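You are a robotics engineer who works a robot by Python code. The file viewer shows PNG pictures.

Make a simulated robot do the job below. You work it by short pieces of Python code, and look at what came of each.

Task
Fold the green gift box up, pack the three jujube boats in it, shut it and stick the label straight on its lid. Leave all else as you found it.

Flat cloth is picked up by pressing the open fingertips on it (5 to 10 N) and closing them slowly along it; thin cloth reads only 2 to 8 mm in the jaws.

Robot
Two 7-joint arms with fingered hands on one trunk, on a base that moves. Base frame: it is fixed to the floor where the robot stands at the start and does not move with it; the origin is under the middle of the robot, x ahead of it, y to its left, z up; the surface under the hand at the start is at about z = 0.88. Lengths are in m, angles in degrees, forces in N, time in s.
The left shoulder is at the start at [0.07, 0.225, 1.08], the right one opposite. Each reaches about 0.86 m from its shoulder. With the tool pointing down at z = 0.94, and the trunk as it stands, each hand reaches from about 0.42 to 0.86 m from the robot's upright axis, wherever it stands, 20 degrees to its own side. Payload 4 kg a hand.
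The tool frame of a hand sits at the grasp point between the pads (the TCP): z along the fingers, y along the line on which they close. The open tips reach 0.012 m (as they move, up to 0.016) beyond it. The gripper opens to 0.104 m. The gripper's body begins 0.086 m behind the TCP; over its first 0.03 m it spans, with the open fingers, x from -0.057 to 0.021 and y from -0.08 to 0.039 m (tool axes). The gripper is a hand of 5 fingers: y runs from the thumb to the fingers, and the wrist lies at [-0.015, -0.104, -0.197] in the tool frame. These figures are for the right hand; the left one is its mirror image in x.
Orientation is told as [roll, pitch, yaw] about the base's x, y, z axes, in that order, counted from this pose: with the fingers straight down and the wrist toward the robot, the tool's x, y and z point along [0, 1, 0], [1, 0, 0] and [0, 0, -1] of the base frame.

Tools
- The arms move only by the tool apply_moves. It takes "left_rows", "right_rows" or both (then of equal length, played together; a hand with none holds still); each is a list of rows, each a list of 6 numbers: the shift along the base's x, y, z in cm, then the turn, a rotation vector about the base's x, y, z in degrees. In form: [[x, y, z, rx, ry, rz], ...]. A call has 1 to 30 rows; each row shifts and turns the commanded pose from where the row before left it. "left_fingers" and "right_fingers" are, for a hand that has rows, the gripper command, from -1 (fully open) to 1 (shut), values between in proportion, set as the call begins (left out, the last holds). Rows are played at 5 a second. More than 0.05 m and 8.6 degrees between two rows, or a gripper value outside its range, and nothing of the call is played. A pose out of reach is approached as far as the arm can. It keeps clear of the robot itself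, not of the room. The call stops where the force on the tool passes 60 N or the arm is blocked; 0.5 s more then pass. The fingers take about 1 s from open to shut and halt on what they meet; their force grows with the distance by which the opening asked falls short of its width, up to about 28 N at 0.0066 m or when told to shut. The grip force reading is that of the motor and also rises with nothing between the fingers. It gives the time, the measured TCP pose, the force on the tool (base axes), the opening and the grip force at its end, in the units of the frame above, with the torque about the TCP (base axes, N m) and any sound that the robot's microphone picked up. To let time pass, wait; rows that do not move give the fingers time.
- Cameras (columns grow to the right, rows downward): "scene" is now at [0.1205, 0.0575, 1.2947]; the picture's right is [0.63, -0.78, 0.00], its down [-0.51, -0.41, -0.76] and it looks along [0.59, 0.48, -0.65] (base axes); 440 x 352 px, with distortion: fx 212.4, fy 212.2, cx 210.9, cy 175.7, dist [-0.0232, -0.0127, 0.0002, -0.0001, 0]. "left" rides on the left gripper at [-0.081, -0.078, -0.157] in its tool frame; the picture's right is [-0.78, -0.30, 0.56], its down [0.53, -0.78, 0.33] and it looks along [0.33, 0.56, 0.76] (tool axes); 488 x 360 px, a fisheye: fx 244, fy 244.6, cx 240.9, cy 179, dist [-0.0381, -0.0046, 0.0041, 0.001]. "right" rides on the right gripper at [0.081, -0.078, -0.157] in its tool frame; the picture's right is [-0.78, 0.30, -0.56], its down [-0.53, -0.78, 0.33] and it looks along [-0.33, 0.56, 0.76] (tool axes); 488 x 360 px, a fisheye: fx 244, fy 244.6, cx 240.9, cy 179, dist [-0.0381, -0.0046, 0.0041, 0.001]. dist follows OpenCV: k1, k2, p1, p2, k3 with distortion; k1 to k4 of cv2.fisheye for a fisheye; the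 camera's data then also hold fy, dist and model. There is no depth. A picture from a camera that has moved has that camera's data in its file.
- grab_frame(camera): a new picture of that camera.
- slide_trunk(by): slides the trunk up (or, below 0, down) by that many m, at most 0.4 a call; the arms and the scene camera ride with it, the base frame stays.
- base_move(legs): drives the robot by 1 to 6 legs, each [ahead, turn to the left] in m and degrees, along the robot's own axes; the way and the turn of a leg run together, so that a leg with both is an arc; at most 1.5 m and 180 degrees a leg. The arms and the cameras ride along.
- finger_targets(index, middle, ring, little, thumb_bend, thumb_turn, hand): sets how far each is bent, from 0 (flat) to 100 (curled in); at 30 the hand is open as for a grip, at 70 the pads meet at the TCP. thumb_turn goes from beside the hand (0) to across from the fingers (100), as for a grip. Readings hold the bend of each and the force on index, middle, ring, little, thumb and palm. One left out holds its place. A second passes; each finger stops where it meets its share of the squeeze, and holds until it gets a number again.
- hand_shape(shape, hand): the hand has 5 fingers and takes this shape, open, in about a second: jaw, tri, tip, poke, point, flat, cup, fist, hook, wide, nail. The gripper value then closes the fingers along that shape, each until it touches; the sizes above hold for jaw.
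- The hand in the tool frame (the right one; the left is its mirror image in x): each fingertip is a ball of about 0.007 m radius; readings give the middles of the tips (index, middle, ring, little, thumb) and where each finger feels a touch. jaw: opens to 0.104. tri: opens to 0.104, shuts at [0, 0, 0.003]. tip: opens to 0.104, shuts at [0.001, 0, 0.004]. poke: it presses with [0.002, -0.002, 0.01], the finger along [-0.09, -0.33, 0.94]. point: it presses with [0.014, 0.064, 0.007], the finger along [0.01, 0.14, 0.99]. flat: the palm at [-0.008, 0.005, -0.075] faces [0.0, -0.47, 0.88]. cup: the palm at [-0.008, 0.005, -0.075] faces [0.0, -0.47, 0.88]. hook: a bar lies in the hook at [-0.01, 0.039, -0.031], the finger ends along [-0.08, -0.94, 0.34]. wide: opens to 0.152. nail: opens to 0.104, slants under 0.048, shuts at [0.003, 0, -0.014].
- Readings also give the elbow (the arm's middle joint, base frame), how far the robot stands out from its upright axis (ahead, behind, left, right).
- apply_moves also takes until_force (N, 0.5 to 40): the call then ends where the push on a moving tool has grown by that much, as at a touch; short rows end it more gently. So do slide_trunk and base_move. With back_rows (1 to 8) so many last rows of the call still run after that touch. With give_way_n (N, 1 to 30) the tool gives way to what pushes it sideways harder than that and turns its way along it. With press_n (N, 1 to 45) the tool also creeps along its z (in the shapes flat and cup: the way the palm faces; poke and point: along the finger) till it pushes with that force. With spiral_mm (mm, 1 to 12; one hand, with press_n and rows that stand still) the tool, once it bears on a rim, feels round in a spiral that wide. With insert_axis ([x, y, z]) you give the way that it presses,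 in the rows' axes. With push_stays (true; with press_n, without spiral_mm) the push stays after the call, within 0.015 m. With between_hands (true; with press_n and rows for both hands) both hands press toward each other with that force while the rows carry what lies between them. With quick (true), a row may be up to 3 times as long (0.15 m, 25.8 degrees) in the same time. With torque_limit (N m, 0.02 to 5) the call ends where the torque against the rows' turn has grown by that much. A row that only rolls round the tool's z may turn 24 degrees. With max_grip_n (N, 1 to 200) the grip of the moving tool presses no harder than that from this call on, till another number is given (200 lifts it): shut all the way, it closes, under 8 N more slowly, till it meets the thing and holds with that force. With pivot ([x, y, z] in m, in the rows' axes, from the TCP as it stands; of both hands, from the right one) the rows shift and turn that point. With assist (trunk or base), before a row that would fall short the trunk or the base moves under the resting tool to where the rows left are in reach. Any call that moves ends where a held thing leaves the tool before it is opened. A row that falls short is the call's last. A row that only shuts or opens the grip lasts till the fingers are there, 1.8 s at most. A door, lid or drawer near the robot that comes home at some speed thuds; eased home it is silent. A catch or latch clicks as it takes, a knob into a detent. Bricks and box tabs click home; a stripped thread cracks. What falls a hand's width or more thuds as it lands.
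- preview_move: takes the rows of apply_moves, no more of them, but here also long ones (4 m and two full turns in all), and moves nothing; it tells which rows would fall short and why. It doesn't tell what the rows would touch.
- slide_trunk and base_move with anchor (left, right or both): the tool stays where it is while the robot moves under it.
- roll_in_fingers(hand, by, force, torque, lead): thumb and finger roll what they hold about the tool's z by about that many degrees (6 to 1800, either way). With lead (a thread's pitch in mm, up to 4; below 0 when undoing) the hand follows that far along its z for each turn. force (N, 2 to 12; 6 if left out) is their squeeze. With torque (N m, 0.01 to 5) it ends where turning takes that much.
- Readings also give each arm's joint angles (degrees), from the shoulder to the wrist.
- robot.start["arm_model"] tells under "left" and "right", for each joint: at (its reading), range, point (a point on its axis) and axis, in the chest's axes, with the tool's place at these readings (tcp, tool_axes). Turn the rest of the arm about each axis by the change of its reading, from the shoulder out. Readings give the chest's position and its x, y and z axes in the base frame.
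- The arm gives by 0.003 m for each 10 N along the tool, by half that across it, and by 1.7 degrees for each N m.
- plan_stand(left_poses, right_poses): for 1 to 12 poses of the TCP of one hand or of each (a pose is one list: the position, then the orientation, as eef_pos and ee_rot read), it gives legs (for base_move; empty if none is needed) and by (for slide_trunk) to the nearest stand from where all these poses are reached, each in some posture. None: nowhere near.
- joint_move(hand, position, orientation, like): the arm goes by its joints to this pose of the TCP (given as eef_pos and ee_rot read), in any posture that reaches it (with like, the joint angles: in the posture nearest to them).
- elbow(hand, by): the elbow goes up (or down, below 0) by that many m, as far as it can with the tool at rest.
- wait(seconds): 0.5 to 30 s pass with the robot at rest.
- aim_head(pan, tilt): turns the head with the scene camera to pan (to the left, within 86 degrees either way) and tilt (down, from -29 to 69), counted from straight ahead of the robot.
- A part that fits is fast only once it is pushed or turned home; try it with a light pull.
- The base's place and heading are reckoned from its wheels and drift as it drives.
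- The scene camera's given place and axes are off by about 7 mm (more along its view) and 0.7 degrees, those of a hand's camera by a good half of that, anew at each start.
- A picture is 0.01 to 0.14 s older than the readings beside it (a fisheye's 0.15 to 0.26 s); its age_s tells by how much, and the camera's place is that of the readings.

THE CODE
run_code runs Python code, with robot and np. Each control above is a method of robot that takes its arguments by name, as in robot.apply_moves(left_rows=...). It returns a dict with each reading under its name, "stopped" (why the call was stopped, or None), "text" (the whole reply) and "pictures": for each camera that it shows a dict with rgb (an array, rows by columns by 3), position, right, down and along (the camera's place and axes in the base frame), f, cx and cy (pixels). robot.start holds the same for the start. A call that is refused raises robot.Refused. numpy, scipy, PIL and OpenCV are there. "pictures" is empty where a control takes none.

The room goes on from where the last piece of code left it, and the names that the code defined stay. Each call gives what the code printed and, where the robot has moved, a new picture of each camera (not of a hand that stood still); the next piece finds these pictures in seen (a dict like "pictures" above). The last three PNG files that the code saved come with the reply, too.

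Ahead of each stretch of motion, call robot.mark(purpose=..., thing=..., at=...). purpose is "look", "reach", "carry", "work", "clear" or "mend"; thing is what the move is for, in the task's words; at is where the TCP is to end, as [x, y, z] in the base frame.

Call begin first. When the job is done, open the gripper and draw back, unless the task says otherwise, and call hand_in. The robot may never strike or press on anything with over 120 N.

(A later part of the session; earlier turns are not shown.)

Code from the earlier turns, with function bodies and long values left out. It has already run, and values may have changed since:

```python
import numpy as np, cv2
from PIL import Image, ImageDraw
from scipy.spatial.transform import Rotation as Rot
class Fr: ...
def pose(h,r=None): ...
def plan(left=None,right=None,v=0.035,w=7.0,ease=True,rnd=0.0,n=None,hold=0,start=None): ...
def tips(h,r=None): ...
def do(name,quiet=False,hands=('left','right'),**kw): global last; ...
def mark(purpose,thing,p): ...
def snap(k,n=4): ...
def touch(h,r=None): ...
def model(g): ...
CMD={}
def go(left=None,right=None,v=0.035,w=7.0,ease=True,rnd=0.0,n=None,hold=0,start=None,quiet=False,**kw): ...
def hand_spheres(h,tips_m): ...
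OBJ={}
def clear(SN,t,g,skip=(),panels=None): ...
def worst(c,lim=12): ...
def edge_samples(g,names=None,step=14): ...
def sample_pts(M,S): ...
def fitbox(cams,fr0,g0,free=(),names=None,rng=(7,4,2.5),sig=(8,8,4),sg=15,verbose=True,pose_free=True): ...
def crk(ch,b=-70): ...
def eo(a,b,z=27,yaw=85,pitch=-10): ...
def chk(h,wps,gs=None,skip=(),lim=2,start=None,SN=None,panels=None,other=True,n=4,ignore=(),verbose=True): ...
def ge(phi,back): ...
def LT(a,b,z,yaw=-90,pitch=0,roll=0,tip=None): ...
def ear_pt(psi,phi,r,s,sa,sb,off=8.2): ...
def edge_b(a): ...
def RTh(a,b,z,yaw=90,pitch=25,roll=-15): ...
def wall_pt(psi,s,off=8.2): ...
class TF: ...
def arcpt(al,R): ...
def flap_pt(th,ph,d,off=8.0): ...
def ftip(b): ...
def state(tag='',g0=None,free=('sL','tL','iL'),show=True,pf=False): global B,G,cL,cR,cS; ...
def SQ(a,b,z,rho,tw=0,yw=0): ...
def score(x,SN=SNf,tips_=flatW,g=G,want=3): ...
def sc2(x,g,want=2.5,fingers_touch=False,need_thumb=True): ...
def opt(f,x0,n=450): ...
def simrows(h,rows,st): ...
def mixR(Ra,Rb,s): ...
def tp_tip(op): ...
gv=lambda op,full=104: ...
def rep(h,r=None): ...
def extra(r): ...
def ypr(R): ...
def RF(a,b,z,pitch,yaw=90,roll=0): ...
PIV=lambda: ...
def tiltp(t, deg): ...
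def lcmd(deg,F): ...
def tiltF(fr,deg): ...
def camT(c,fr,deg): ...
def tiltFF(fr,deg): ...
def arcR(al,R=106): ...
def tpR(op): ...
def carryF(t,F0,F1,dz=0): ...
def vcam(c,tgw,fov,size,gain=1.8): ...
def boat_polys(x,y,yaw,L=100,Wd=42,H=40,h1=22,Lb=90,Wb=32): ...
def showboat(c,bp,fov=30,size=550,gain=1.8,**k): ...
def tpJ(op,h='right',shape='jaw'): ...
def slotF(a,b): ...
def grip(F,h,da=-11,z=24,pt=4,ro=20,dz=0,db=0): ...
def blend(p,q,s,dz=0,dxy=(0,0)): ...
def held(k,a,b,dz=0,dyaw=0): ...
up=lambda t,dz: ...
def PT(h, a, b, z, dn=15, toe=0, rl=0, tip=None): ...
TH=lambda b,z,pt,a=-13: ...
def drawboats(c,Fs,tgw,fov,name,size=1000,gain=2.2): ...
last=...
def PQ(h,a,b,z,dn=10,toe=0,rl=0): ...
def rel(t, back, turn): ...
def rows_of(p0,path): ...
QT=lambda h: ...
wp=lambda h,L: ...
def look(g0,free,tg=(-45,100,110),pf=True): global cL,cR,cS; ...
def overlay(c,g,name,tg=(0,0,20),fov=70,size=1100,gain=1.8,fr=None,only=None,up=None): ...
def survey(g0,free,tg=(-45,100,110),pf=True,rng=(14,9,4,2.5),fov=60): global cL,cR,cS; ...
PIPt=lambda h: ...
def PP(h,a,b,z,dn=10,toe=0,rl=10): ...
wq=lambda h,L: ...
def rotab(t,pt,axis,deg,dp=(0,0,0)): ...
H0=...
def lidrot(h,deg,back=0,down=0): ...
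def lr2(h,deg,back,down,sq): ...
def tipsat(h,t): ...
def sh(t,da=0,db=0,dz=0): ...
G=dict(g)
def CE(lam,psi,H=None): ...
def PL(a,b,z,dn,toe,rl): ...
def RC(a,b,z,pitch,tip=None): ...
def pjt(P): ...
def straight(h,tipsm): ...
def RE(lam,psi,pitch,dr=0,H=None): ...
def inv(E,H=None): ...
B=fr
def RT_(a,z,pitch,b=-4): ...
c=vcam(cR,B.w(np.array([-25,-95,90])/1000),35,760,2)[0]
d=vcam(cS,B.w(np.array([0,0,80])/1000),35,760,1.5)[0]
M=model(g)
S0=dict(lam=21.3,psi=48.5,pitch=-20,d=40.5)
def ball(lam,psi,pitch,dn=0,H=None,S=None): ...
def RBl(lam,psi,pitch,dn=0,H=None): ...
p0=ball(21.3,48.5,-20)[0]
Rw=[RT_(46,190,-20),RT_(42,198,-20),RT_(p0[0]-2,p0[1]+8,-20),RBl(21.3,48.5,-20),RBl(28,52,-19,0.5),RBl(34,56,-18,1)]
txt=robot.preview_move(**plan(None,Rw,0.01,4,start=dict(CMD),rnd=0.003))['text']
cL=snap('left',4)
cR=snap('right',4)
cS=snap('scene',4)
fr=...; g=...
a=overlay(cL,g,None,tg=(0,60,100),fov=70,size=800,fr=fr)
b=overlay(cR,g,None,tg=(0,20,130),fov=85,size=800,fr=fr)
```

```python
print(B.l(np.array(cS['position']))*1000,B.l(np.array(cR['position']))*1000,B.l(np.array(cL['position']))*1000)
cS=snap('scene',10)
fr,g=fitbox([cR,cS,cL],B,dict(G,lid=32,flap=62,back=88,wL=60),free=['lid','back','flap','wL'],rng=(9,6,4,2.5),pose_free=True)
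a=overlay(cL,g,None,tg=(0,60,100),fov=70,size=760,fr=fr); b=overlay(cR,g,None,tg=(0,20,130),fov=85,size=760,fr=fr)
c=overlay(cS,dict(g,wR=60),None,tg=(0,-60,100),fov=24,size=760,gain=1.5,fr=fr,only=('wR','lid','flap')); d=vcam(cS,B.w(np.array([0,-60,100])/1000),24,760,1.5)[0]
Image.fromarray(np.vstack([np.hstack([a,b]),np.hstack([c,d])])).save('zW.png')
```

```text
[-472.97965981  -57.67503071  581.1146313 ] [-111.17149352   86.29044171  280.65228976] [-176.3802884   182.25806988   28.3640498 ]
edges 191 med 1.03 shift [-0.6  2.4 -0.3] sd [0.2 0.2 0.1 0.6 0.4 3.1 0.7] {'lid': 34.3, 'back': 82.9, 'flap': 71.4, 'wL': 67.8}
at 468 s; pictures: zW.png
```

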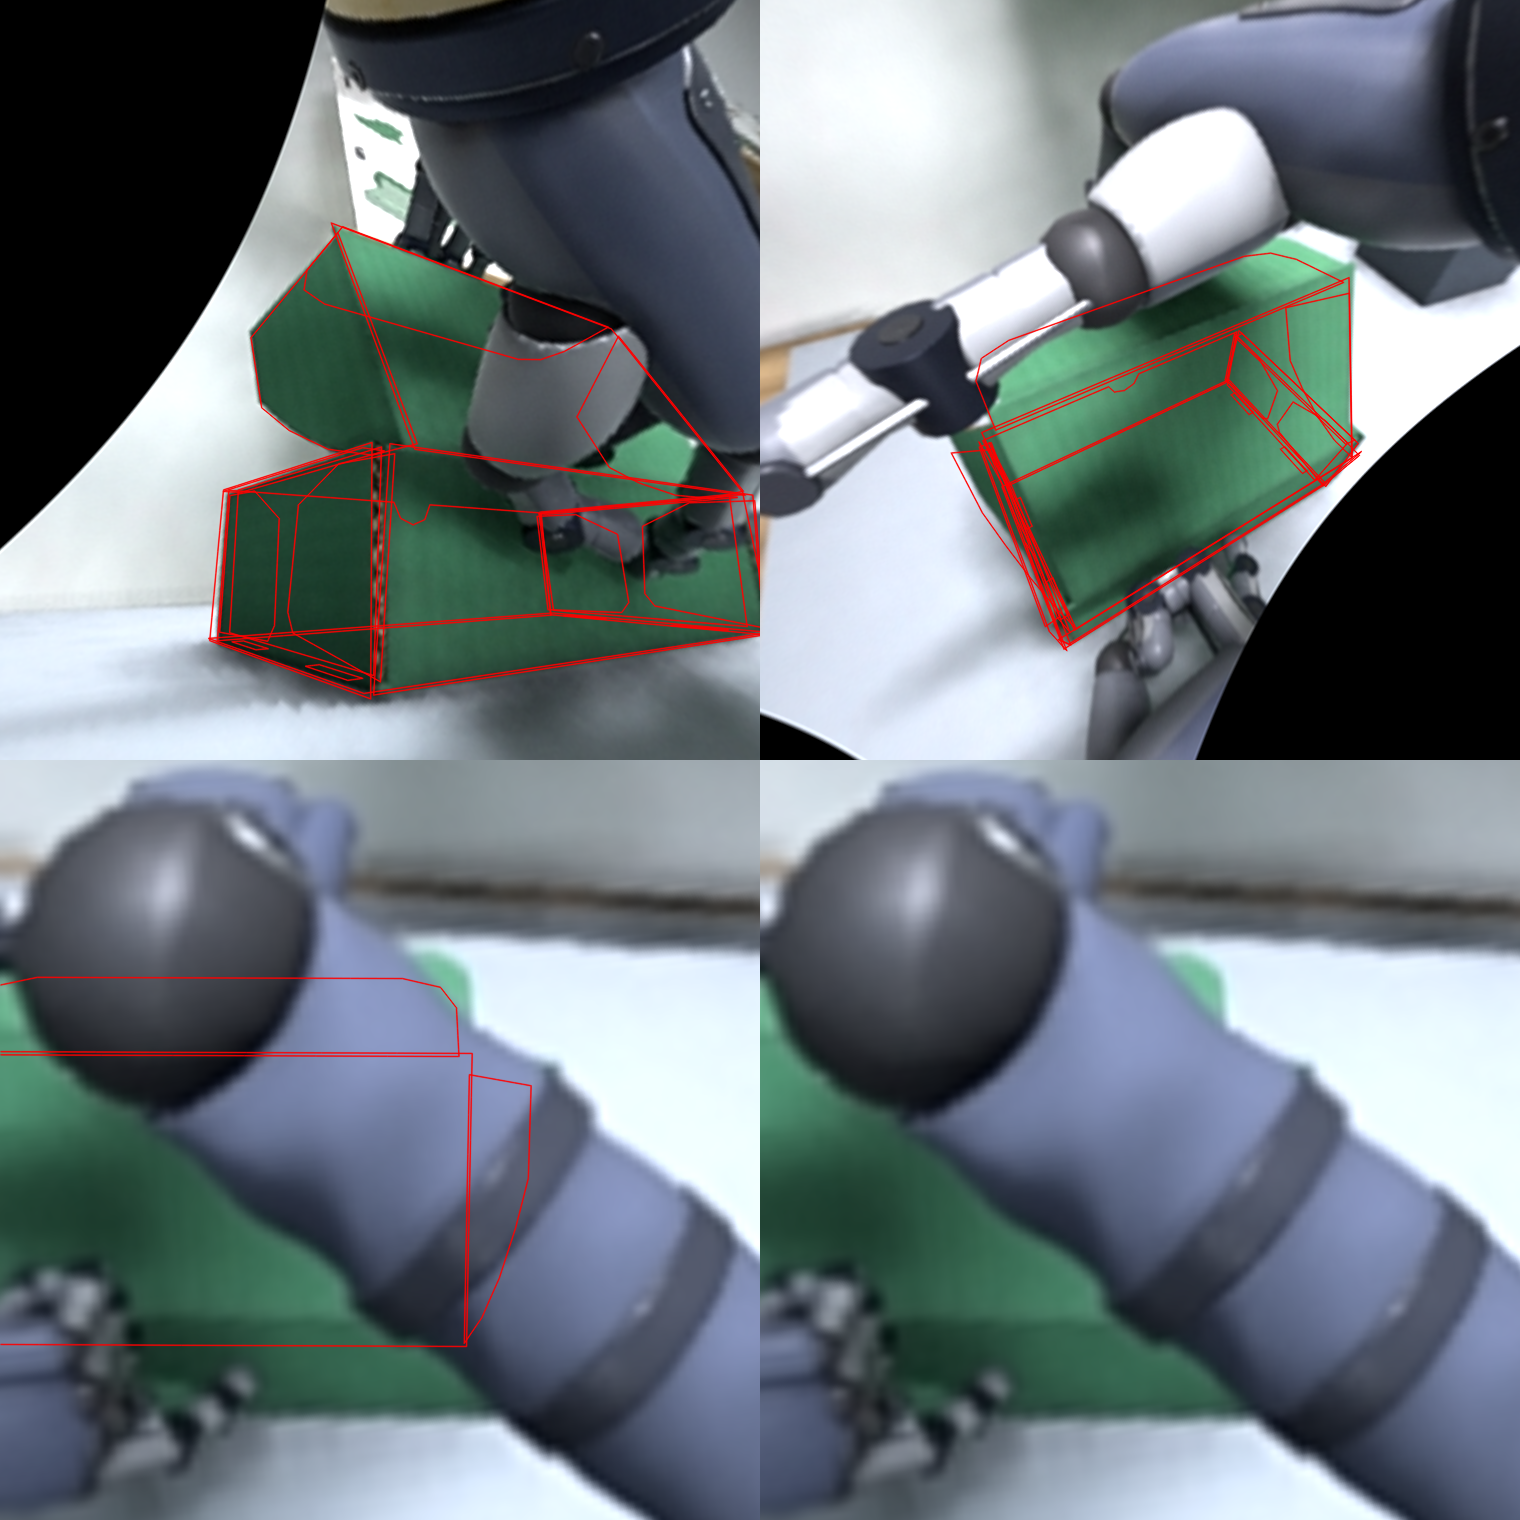

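```python
B0=Fr(0.50515187,0.37692087,11.506355580583596,0.8917)
Bs=B; B=B0
for h in ('left','right'):
    for args in [(10,0,10),(10,0,15),(10,0,5),(8,0,10)]:
        print(h,args,np.degrees(Rot.from_matrix(B0.R.T@H0[h][1]@(B0.R.T@PT(h,0,0,0,*args)[1]).T).as_rotvec()).round(1))
B=Bs
KN={'left':np.array([0.0100,0.0398,-0.076]),'right':np.array([-0.0116,0.0402,-0.0766])}
RH0={h:B0.R.T@H0[h][1] for h in H0}
def KP(h,a,b,z,rot):
    R=B.R@Rot.from_euler('y',rot,degrees=True).as_matrix()@RH0[h]; s=1 if h=='left' else -1
    return (B.w(np.array([a,s*b,z])/1000)-R@KN[h],R)
def KL(h,lam,rot,b=92,u=108,n=1,H=(-57.5,60)):
    l=np.radians(lam); return KP(h,H[0]+u*np.sin(l)+n*np.cos(l),b,H[1]+u*np.cos(l)-n*np.sin(l),rot)
B=B0
for h in ('left','right'):
    for s in [(26,0,3,0),(45,17,4,1.0),(68,60,4,2.3)]:
        t=lr2(h,*s); print(h,s,(B.l(t[0]+t[1]@KN[h])*1000).round(1))
B=Bs
tipsP={'left':np.array(last['left_fingertips']),'right':np.array([[0.0141,0.0631,0.0006],[-0.0103,-0.0064,-0.0578],[-0.025,-0.0087,-0.0628],[-0.0368,-0.0105,-0.0669],[0.0177,0.0299,-0.0269]])}
SP={h:hand_spheres(h,tipsP[h]) for h in tipsP}
G.update(lid=24,back=88,flap=49,wL=58,wR=58)
for h in ('left','right'):
    for bb in (140,130,120): print(h,bb,worst(clear(SP[h],KL(h,22,24,bb),G),20))
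SNR=straight('right',last['right_fingertips'])
rp=KL('right',22,24,135)
Rw=[RT_(24,190,-20),RT_(22,215,-22,-25),(RT_(15,235,-30,-120)[0],blend(RT_(15,235,-30,-120),rp,0.25)[1]),(sh(rp,0,-55,60)[0],blend(RT_(15,235,-30,-120),rp,0.7)[1])]
lp=KL('left',22,24,135)
Lw=[sh(CMD['left'],-14,8,4),sh(CMD['left'],-22,70,22),(sh(lp,-75,40,-30)[0],blend(CMD['left'],lp,0.6)[1]),sh(lp,-15,25,-3)]
chk('right',Rw[1:],G,SN=SNR,start=Rw[0],lim=5); chk('left',Lw[1:],G,start=Lw[0],lim=5)
chk('right',[sh(rp,0,-25,12),rp],G,SN=SP['right'],start=Rw[-1],lim=3,other=False); chk('left',[lp],G,start=Lw[-1],lim=3,other=False)
print(robot.preview_move(**plan(Lw+[lp],Rw+[rp],0.04,8,start=dict(CMD)))['text'].split('\n')[0])
```

```text
left (10, 0, 10) [ 4.9  0.3 26.6]
left (10, 0, 15) [ 0.1 -0.9 27.4]
left (10, 0, 5) [ 9.8  1.4 25.7]
left (8, 0, 10) [ 4.5  2.2 26.7]
right (10, 0, 10) [ -5.1  -0.1 -22.8]
right (10, 0, 15) [ -0.2  -1.1 -23.7]
right (10, 0, 5) [ -9.9   0.9 -22. ]
right (8, 0, 10) [ -4.7   1.9 -22.9]
left (26, 0, 3, 0) [-21.3  90.6 160.7]
left (45, 17, 4, 1.0) [  8.5  89.6 142. ]
left (68, 60, 4, 2.3) [ 33.9  88.3 110. ]
right (26, 0, 3, 0) [-19.9 -92.  160.3]
right (45, 17, 4, 1.0) [  9.8 -91.  141.6]
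right (68, 60, 4, 2.3) [ 35.3 -89.7 110.1]
left 140 {'wL': (16.4, 'index1')}
left 130 {'wL': (6.9, 'index2')}
left 120 {'wL': (-2.3, 'index2'), 'lid': (16.2, 'palm')}
right 140 {'wR': (16.6, 'index2')}
right 130 {'wR': (6.8, 'index2')}
right 120 {'wR': (-2.5, 'index2'), 'lid': (17.5, 'palm')}
clear {'flap': (11.9, 'index3', 0)}
clear {'ebL': (8.4, 'index3', 1), 'back': (9.0, 'index3', 1), 'lid': (9.5, 'index3', 1), 'sL': (9.8, 'index3', 1), 'wL': (10.0, 'index3', 1)}
clear {'wR': (11.7, 'index2', 1)}
clear {'wL': (11.7, 'index2', 0)}
every row is in reach
at 468 s; pictures: scene
```

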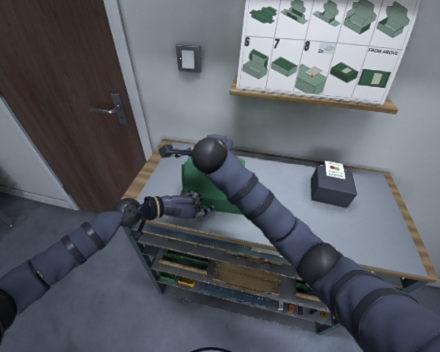

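```python
for h,s in (('left',-1.9),('right',-1.9)): RH0[h]=Rot.from_euler('z',s,degrees=True).as_matrix()@RH0[h]
rp=KL('right',22,24,135); lp=KL('left',22,24,135)
Rw=[RT_(24,190,-20),RT_(22,215,-22,-25),(RT_(15,235,-30,-120)[0],blend(RT_(15,235,-30,-120),rp,0.25)[1]),(sh(rp,0,-55,60)[0],blend(RT_(15,235,-30,-120),rp,0.7)[1])]
Lw=[sh(CMD['left'],-16,8,4),sh(CMD['left'],-26,70,22),(sh(lp,-75,44,-30)[0],blend(CMD['left'],lp,0.6)[1]),sh(lp,-15,25,-3)]
ok=chk('right',Rw[1:],G,SN=SNR,start=Rw[0],lim=5)&chk('left',Lw[1:],G,start=Lw[0],lim=5)
if ok:
    mark('mend','side wings of the lid',Rw[-1])
    r=go(left=Lw,right=Rw,v=0.03,w=7,start='cmd',quiet=True,rnd=0.012)
    print(worst(clear(SP['right'],pose('right'),G),40))
    r=do('hand_shape',quiet=True,shape='point',hand='right')
    print(np.array(last['right_fingertips'])*1000,last['right_bend'])
    rep('right'); rep('left')
    cL=snap('left',4); cR=snap('right',4); cS=snap('scene',4)
    fr,g=fitbox([cR,cS,cL],B,dict(G,lid=24,flap=49,back=88,wL=64,wR=62),free=['lid','back','flap','wL','wR'],rng=(12,8,4,2.5),pose_free=True)
    a=overlay(cL,g,None,tg=(0,90,110),fov=70,size=800,fr=fr); b=overlay(cR,g,None,tg=(0,-60,110),fov=70,size=800,fr=fr)
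    Image.fromarray(np.hstack([a,b])).save('zLR.png'); overlay(cS,g,'zS.png',tg=(0,0,90),fov=35,gain=1.4,size=800,fr=fr)
```

```text
clear {'flap': (11.9, 'index3', 0)}
clear {'ebL': (11.0, 'index3', 1), 'back': (11.8, 'index3', 1)}
{}
[[ 14.4  61.8   0. ]
 [ -8.9  -6.9 -56.5]
 [-24.6 -10.2 -62.1]
 [-37.2 -10.4 -65.7]
 [ 19.1  33.4 -25. ]] [29.0, 100.0, 100.0, 99.0, 100.0, 85.0]
right tcp [  24.7 -260.4  186.1] F [ 1.  -0.3 -0.5] gap 0.0959 ff [0.1, 0.0, 0.0, 0.1, 0.0, 0.0] stop None
left tcp [  6.5 227.2 127.6] F [-0.7 -0.7  0.5] gap 0.096 ff [0.1, 0.0, 0.1, 0.1, 0.1, 0.0] stop None
edges 218 med 0.57 shift [ 4.6 -1.  -0.4] sd [0.3 0.2 0.1 0.9 0.6 0.8 0.9 1.4] {'lid': 24.1, 'back': 89.6, 'flap': 40.3, 'wL': 67.2, 'wR': 52.8}
at 473 s; pictures: scene, right, left, zLR.png, zS.png
```

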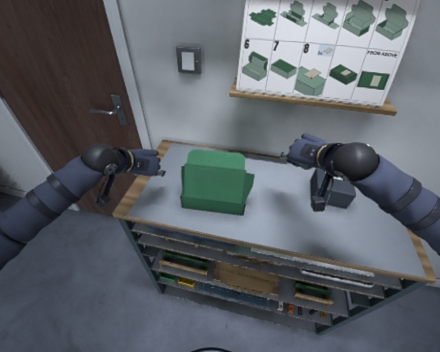

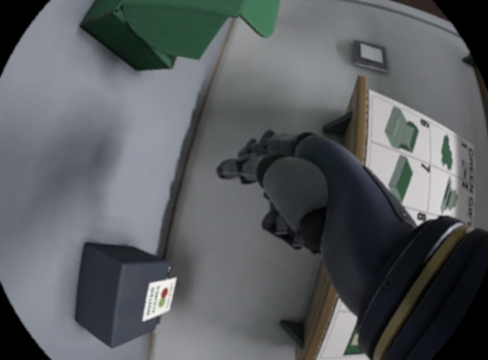

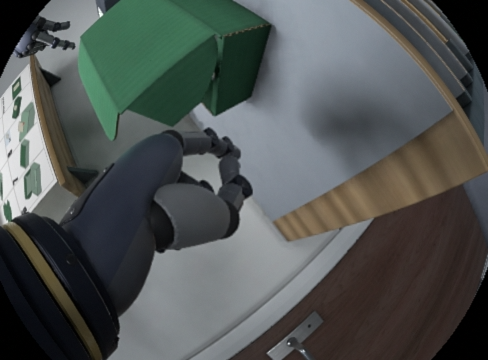

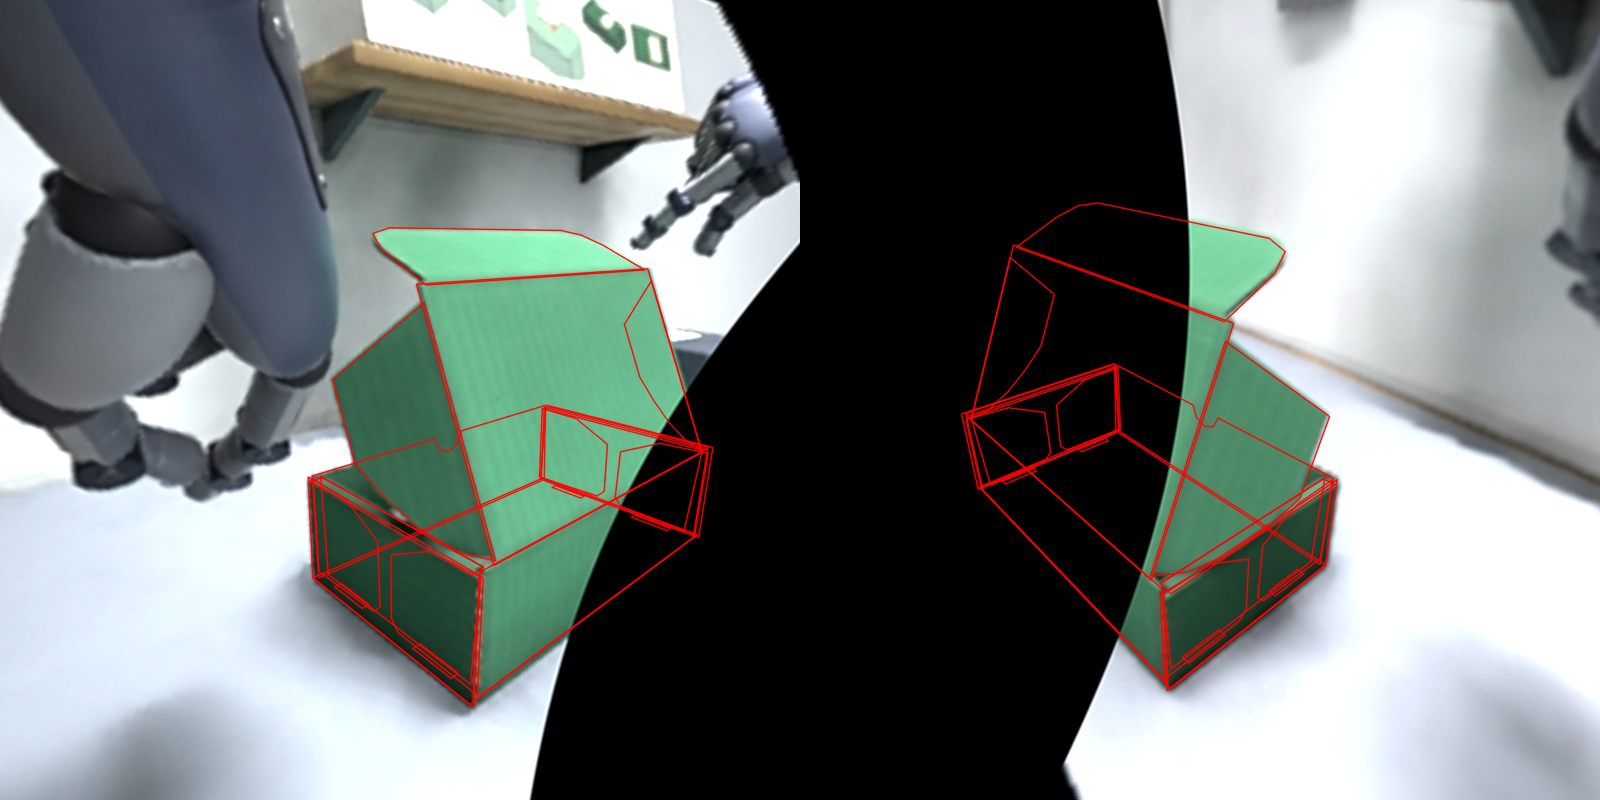

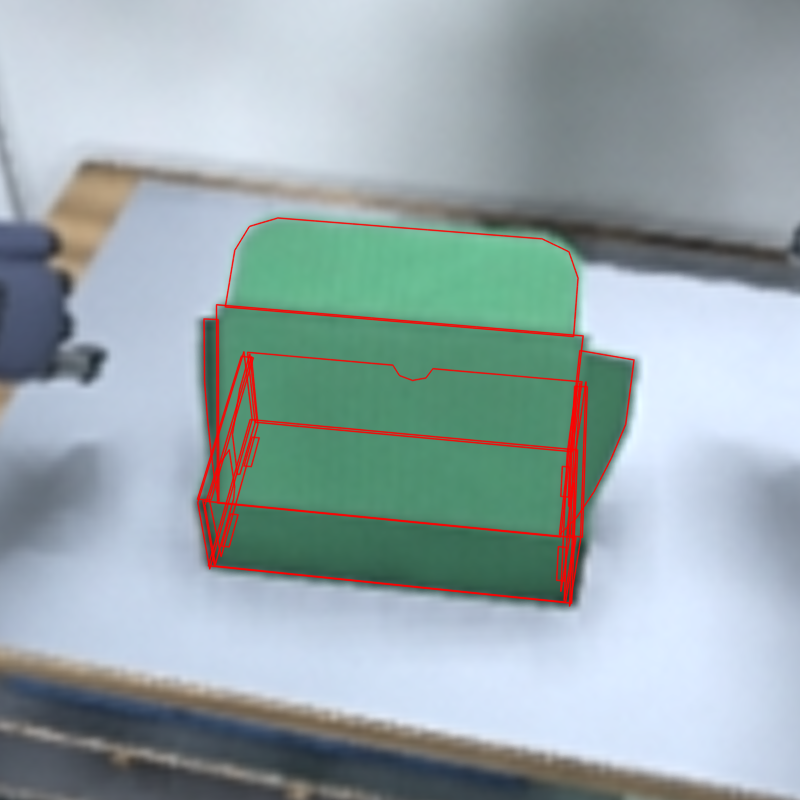

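```python
B=fr; G.update({k:g[k] for k in ('lid','back','flap','wL','wR')})
SP={h:hand_spheres(h,last[h+'_fingertips']) for h in ('left','right')}
rp=KL('right',22.5,24,137); lp=KL('left',22.5,24,137)
Rw=[sh(rp,0,-22,12),rp]; Lw=[lp]
ok=chk('right',Rw,G,lim=3)&chk('left',Lw,G,lim=3)
Lp=[KL('left',22.5,24,b) for b in (120,91.3)]; Rp=[KL('right',22.5,24,b) for b in (120,91.3)]
gi=dict(G,wL=92,wR=92,lid=22.5)
ok&=chk('right',Rp,gi,start=rp,lim=3,ignore=('lid','flap','wR'))&chk('left',Lp,gi,start=lp,lim=3,ignore=('lid','flap','wL'))
if ok:
    mark('mend','side wings of the lid',Rp[-1])
    r=go(left=Lw,right=Rw,v=0.03,w=7,start='cmd',quiet=True,rnd=0.01)
    r=go(left=Lp,right=Rp,v=0.006,w=4,start='cmd',quiet=True,until_force=9,hold=1)
    for h in ('left','right'): rep(h); print(touch(h))
    fr,g=survey(gi,['lid','back','flap','wL','wR'],tg=(-20,100,100),pf=True,rng=(8,4,2.5))
```

```text
clear {'wR': (10.3, 'index2', 1)}
clear {}
clear {}
clear {}
left tcp [ 23.7 160.9 130.1] F [-0.1  4.2  0. ] gap 0.096 ff [2.3, 2.4, 0.0, 0.1, 0.0, 0.0] stop None
[(0, 'box', [-3.3, 90.6, 120.4], 'rel', [-32.8, -17.4, 25.4]), (1, 'box', [-16.0, 92.4, 160.6], 'rel', [-0.2, -48.2, -8.7])]
right tcp [  27.7 -164.   126.4] F [ 0.6 -4.4 -0.2] gap 0.0001 ff [1.8, 2.9, 0.1, 0.1, 0.0, 0.0] stop None
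[(0, 'box', [1.9, -93.7, 116.1], 'rel', [-31.9, 16.8, 25.5]), (1, 'box', [-16.4, -92.2, 160.0], 'rel', [-3.9, 52.4, -5.8])]
edges 179 med 0.59 shift [-1.3  0.3  0.6] sd [0.2 0.2 0.1 1.9 1.  1.6 1.  1. ] {'lid': 16.6, 'back': 92.4, 'flap': 49.1, 'wL': 89.5, 'wR': 88.3}
at 477 s; pictures: scene, right, left, zLR.png, zS.png
```

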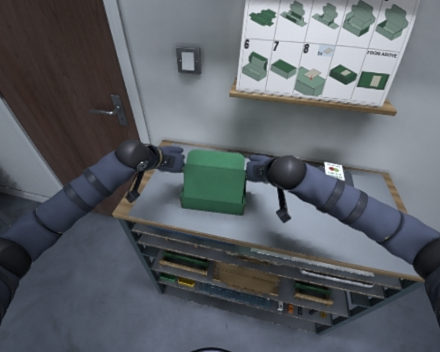

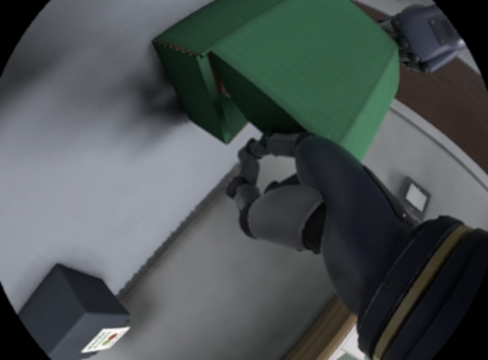

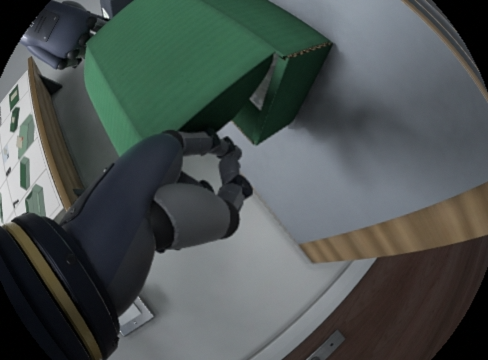

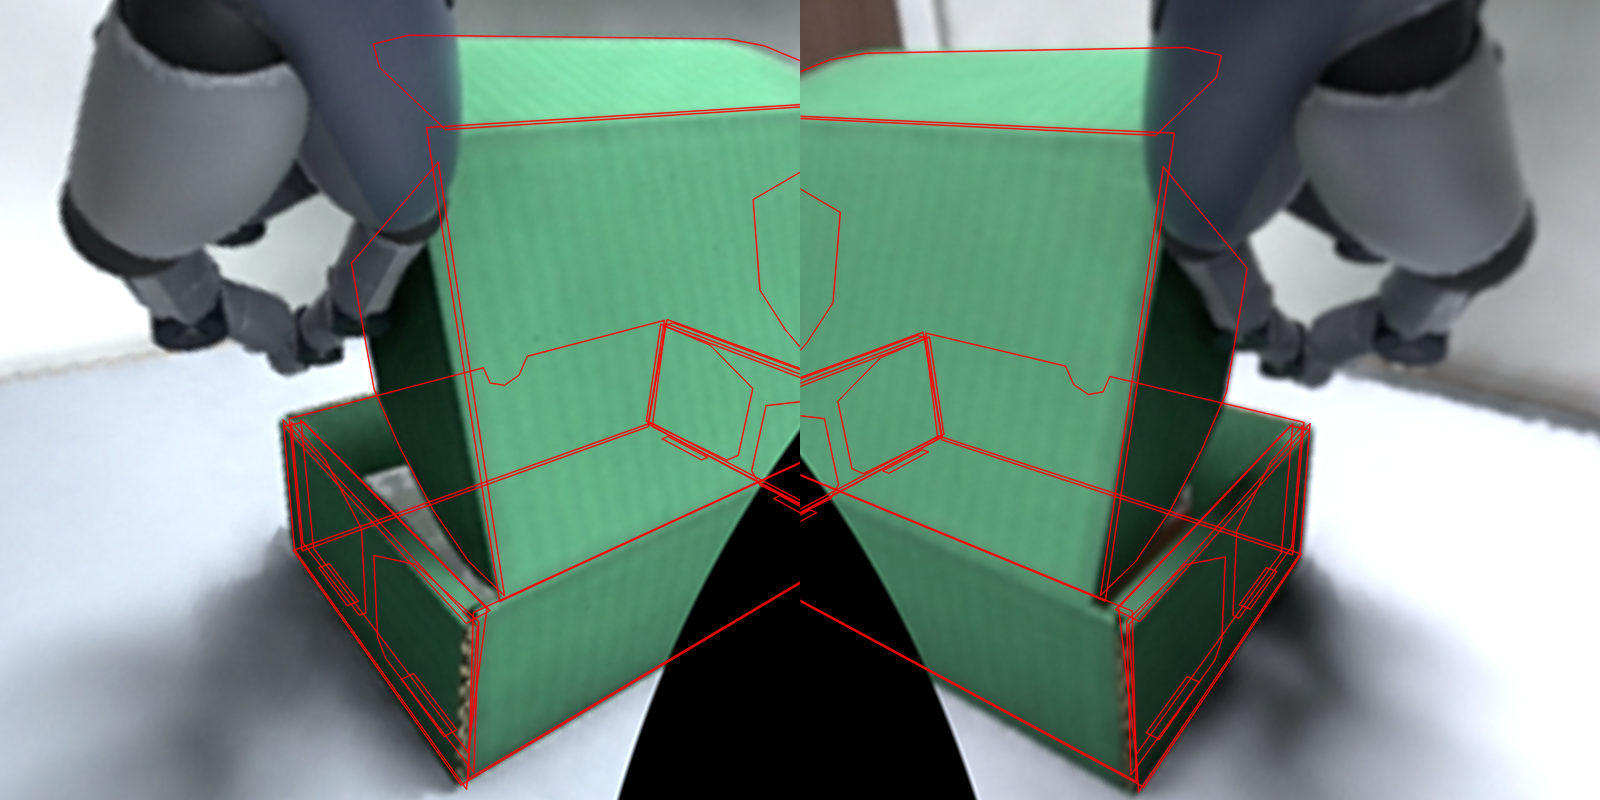

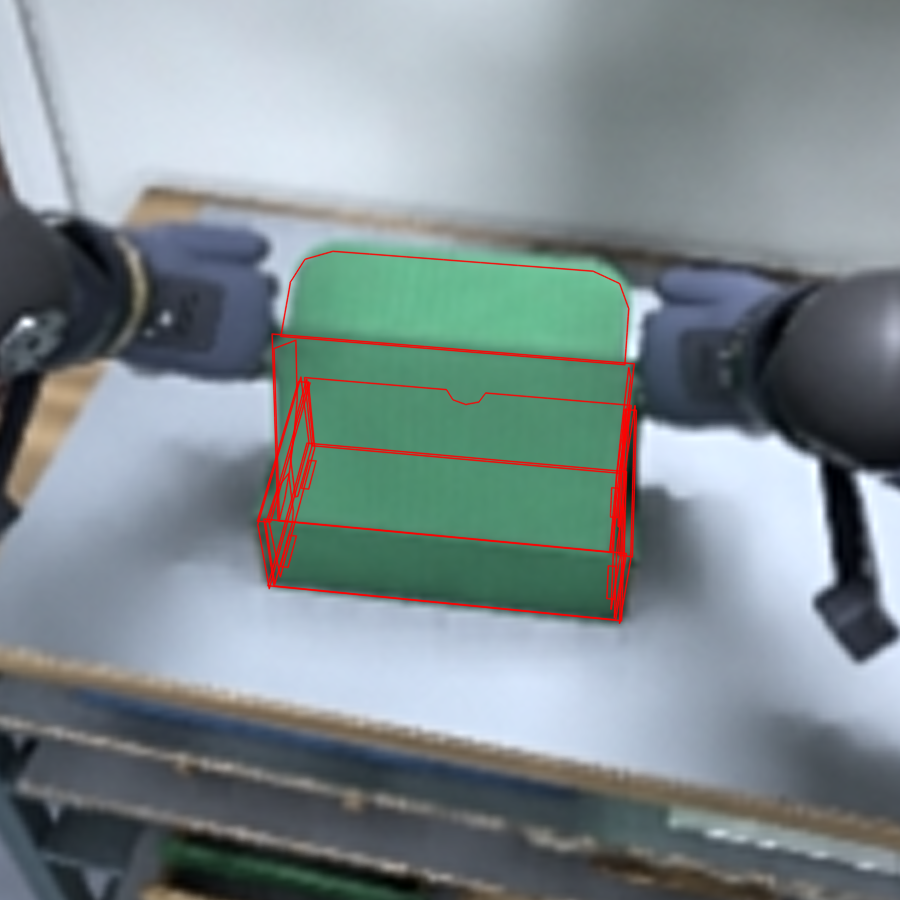

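```python
st=[(32,29,91,108),(41,27,90.5,107.5),(50,19,89.6,107),(59,9,89.2,106.5),(68,-1,89.2,106)]
Lw=[KL('left',l,r_,b,u) for l,r_,b,u in st]; Rw=[KL('right',l,r_,b-0.7,u) for l,r_,b,u in st]
gs=[dict(G,lid=l-2,back=90,wL=90,wR=90) for l,_,_,_ in st]
ok=True
for h,ws in (('left',Lw),('right',Rw)):
    for t,g_ in zip(ws,gs):
        c=clear(SP[h],t,g_); c={k:v for k,v in c.items() if k not in('lid','wL','wR')}; print(h,worst(c,7),c['table']); ok&=all(v[0]>1 for k,v in c.items() if k!='flap')
txt=robot.preview_move(**plan(Lw,Rw,0.02,4,start=dict(CMD)))['text']; print(txt.split('\n')[0],[l for l in txt.split('\n') if 'short' in l],ok)
```

```text
left {'flap': (-7.2, 'palm')} (77.8, 'index3')
left {'flap': (-6.7, 'palm')} (68.8, 'index3')
left {'flap': (-5.7, 'palm')} (63.2, 'index3')
left {'flap': (-4.1, 'palm')} (59.3, 'index3')
left {'flap': (-2.6, 'palm'), 'front': (1.8, 'index1'), 'iL': (3.4, 'index1'), 'tL': (4.1, 'index1'), 'efL': (5.1, 'index1'), 'sL': (5.1, 'index1')} (23.8, 'cam')
right {'flap': (-6.4, 'palm')} (75.9, 'index3')
right {'flap': (-5.8, 'palm'), 'sR': (6.2, 'index3'), 'tR': (6.9, 'index3')} (66.8, 'index3')
right {'flap': (-4.7, 'palm'), 'front': (5.7, 'index2'), 'sR': (6.0, 'index2')} (61.0, 'index3')
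right {'flap': (-3.3, 'palm'), 'front': (6.1, 'index2')} (57.1, 'index3')
right {'flap': (-1.9, 'palm'), 'front': (0.0, 'index1'), 'iR': (1.7, 'index1'), 'tR': (2.3, 'index1'), 'efR': (3.2, 'index1'), 'sR': (3.3, 'index1')} (22.2, 'cam')
every row is in reach [] False
at 477 s; pictures: scene
```

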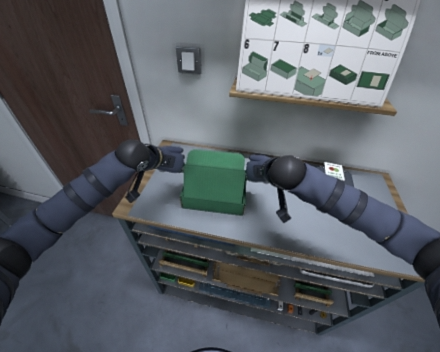

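```python
st[-1]=(66.5,-1,89.2,106)
Lw=[KL('left',l,r_,b,u) for l,r_,b,u in st]; Rw=[KL('right',l,r_,b-0.7,u) for l,r_,b,u in st]
ok=all(v[0]>1.5 for h,t in (('left',Lw[-1]),('right',Rw[-1])) for k,v in clear(SP[h],t,dict(G,lid=65,wL=90,wR=90)).items() if k not in('lid','flap','wL','wR')); print(ok)
if ok:
    mark('work','lid of the green gift box',Rw[-1])
    r=go(left=Lw,right=Rw,v=0.016,w=3.5,start='cmd',quiet=True,hold=2)
    for h in ('left','right'): rep(h); print(touch(h))
    fr,g=survey(dict(G,lid=64,back=90,flap=44,wL=90,wR=90),['lid','back'],tg=(0,95,70),pf=True,rng=(6,4,2.5))
```

```text
True
left tcp [ 88.6 158.3  92.7] F [-1.2  3.5  2.2] gap 0.096 ff [0.7, 3.7, 0.0, 0.1, 0.1, 0.1] stop None
[(0, 'box', [48.9, 90.3, 80.3], 'rel', [-59.2, -13.7, 16.7]), (1, 'box', [37.0, 90.7, 99.3], 'rel', [0.8, -47.5, -12.5])]
right tcp [  90.2 -159.6   93. ] F [-1.3 -2.8  4.2] gap 0.0001 ff [1.8, 4.3, 0.0, 0.0, 0.1, 0.0] stop None
[(0, 'box', [51.5, -91.2, 79.9], 'rel', [-59.1, 14.7, 16.5]), (1, 'box', [38.6, -91.8, 99.2], 'rel', [0.8, 47.5, -13.2])]
edges 179 med 0.53 shift [ 8.5 -1.   1.1] sd [0.2 0.2 0.1 0.4 0.3] {'lid': 63.7, 'back': 90.3}
at 480 s; pictures: scene, right, left, zLR.png, zS.png
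```

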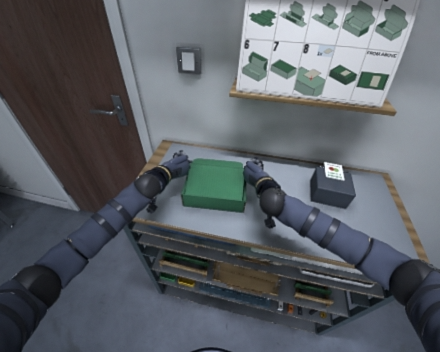

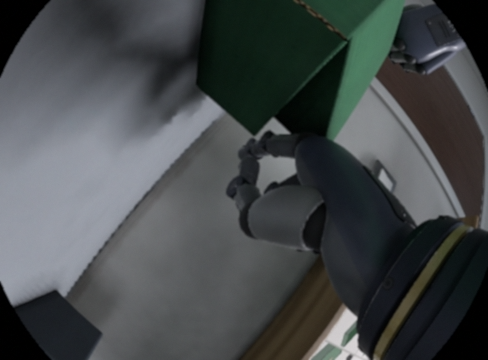

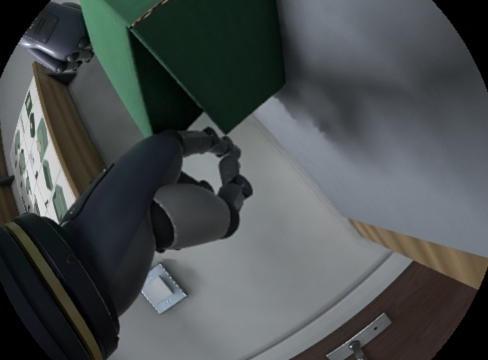

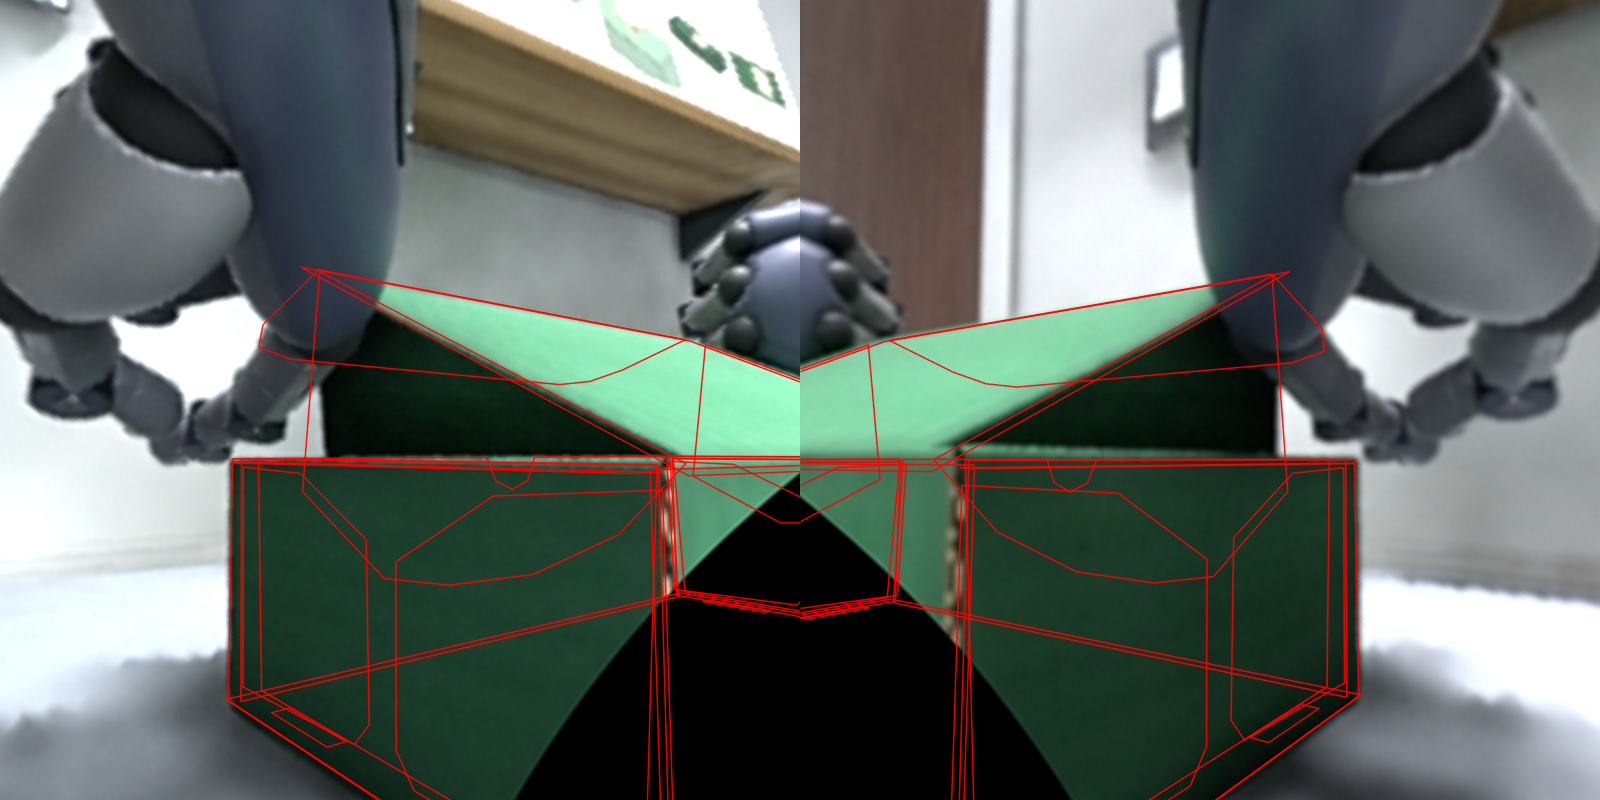

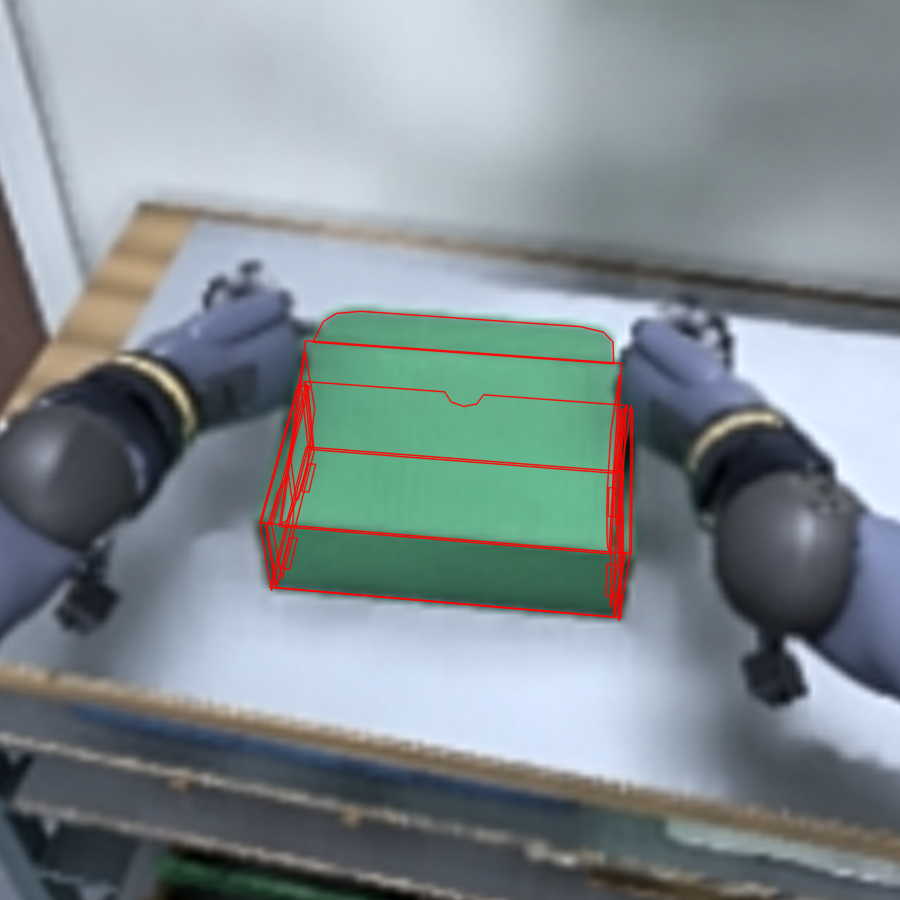

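```python
B=fr; G.update(lid=63.7,back=90.3,flap=44,wL=90,wR=90)
mark('work','lid of the green gift box',pose('right'))
r=do('wait',quiet=True,seconds=2.0)
for h in ('left','right'): rep(h); print(touch(h)); print(r[h+'_torque'])
print([l for l in r['text'].split('\n') if 'mean' in l.lower()])
print({k:(v if len(str(v))<300 else str(v)[:300]) for k,v in OBJ.items()})
```

```text
left tcp [ 83.  157.4  92.6] F [-1.1  3.1  2.7] gap 0.0 ff [0.1, 3.7, 0.0, 0.0, 0.0, 0.0] stop None
[(1, 'box', [30.5, 91.1, 98.9], 'rel', [0.2, -47.4, -12.8])]
[-0.16, 0.06, -0.25]
right tcp [  79.5 -159.7   91.5] F [-0.9 -4.1  2.6] gap 0.0001 ff [2.6, 4.1, 0.1, 0.1, 0.0, 0.0] stop None
[(0, 'box', [41.6, -90.7, 78.6], 'rel', [-59.4, 15.6, 16.8]), (1, 'box', [27.9, -90.9, 97.8], 'rel', [0.7, 49.1, -13.9])]
[0.17, 0.2, 0.27]
['left_mean force: [-1.57, 3.33, 2.12]', 'right_mean force: [-0.72, -4.0, 3.21]']
{'table': (<Fr object at 0x7f95d79b1430>, array([220.        , 490.37139231,  25.        ])), 'white': (<Fr object at 0x7f95d78db2f0>, array([48.5, 17.5, 16. ])), 'red': (<Fr object at 0x7f95d78c0cb0>, array([48.5, 17.5, 16. ])), 'disp': (<Fr object at 0x7f95d7a2c110>, array([62.5       , 60.05418631, 36.        ])), 'shelf': (<Fr object at 0x7f95d7a2c0b0>, array([ 50.        , 253.29084073, 150.        ])), 'wall': (<Fr object at 0x7f95d7a2c290>, array([ 50.        , 501.71929403, 500.        ])), 'yellow': (<Fr object at 0x7f95d78c1910>, array([48.5, 17.5, 16. ]))}
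at 482 s; pictures: scene, left
```

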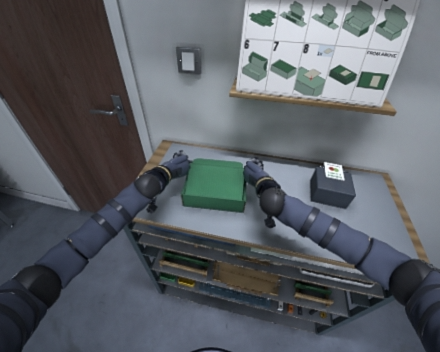

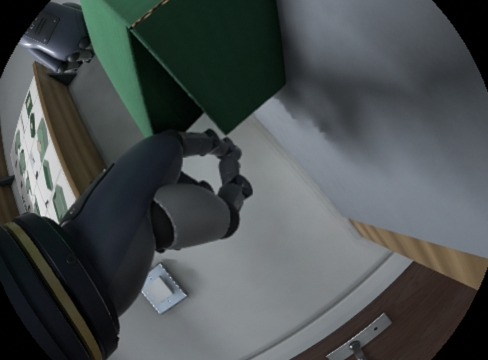

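```python
L=[sh(CMD['left'],0,10,2),sh(CMD['left'],-10,42,22)]; R_=[sh(CMD['right'],0,-10,2),sh(CMD['right'],0,-50,40)]
L[1]=(L[1][0],rotab(L[1],(0,0,0),(0,1,0),10)[1]); R_[1]=(R_[1][0],rotab(R_[1],(0,0,0),(0,1,0),10)[1])
print(worst(clear(SP['left'],L[1],dict(G,lid=32)),20),worst(clear(SP['right'],R_[1],dict(G,lid=32)),20))
mark('clear','lid of the green gift box',R_[-1])
r=go(left=L,right=R_,v=0.016,w=5,start='cmd',quiet=True)
for h in ('left','right'): rep(h)
cL=snap('left',4); cR=snap('right',4); cS=snap('scene',4)
a0=vcam(cL,B.w(np.array([0,95,90])/1000),70,800,2.2)[0]; b0=vcam(cR,B.w(np.array([0,-95,90])/1000),70,800,2.2)[0]
fr,g=fitbox([cR,cS,cL],B,dict(G,lid=35,flap=43,back=89,wL=82,wR=82),free=['lid','back','flap','wL','wR'],rng=(14,9,4,2.5),pose_free=True)
a=overlay(cL,g,None,tg=(0,95,90),fov=70,size=800,fr=fr); b=overlay(cR,g,None,tg=(0,-95,90),fov=70,size=800,fr=fr)
Image.fromarray(np.hstack([a,b])).save('zLR.png'); overlay(cS,g,'zS.png',tg=(0,0,90),fov=35,gain=1.4,size=800,fr=fr);
```

```text
{} {}
left tcp [ 73.  197.4 112.7] F [ 0.5 -0.3  0.6] gap 0.0 ff [0.0, 0.0, 0.0, 0.0, 0.0, 0.0] stop None
right tcp [  78.5 -208.4  129.8] F [ 0.3  0.7 -0.4] gap 0.0961 ff [0.1, 0.0, 0.0, 0.0, 0.0, 0.1] stop None
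edges 211 med 0.51 shift [ 1.1 -0.2 -0.4] sd [0.4 0.3 0.3 0.9 0.8 1.4 1.  1.1] {'lid': 40.3, 'back': 91.6, 'flap': 44.3, 'wL': 85.4, 'wR': 87.4}
at 484 s; pictures: scene, right, left, zLR.png, zS.png
```

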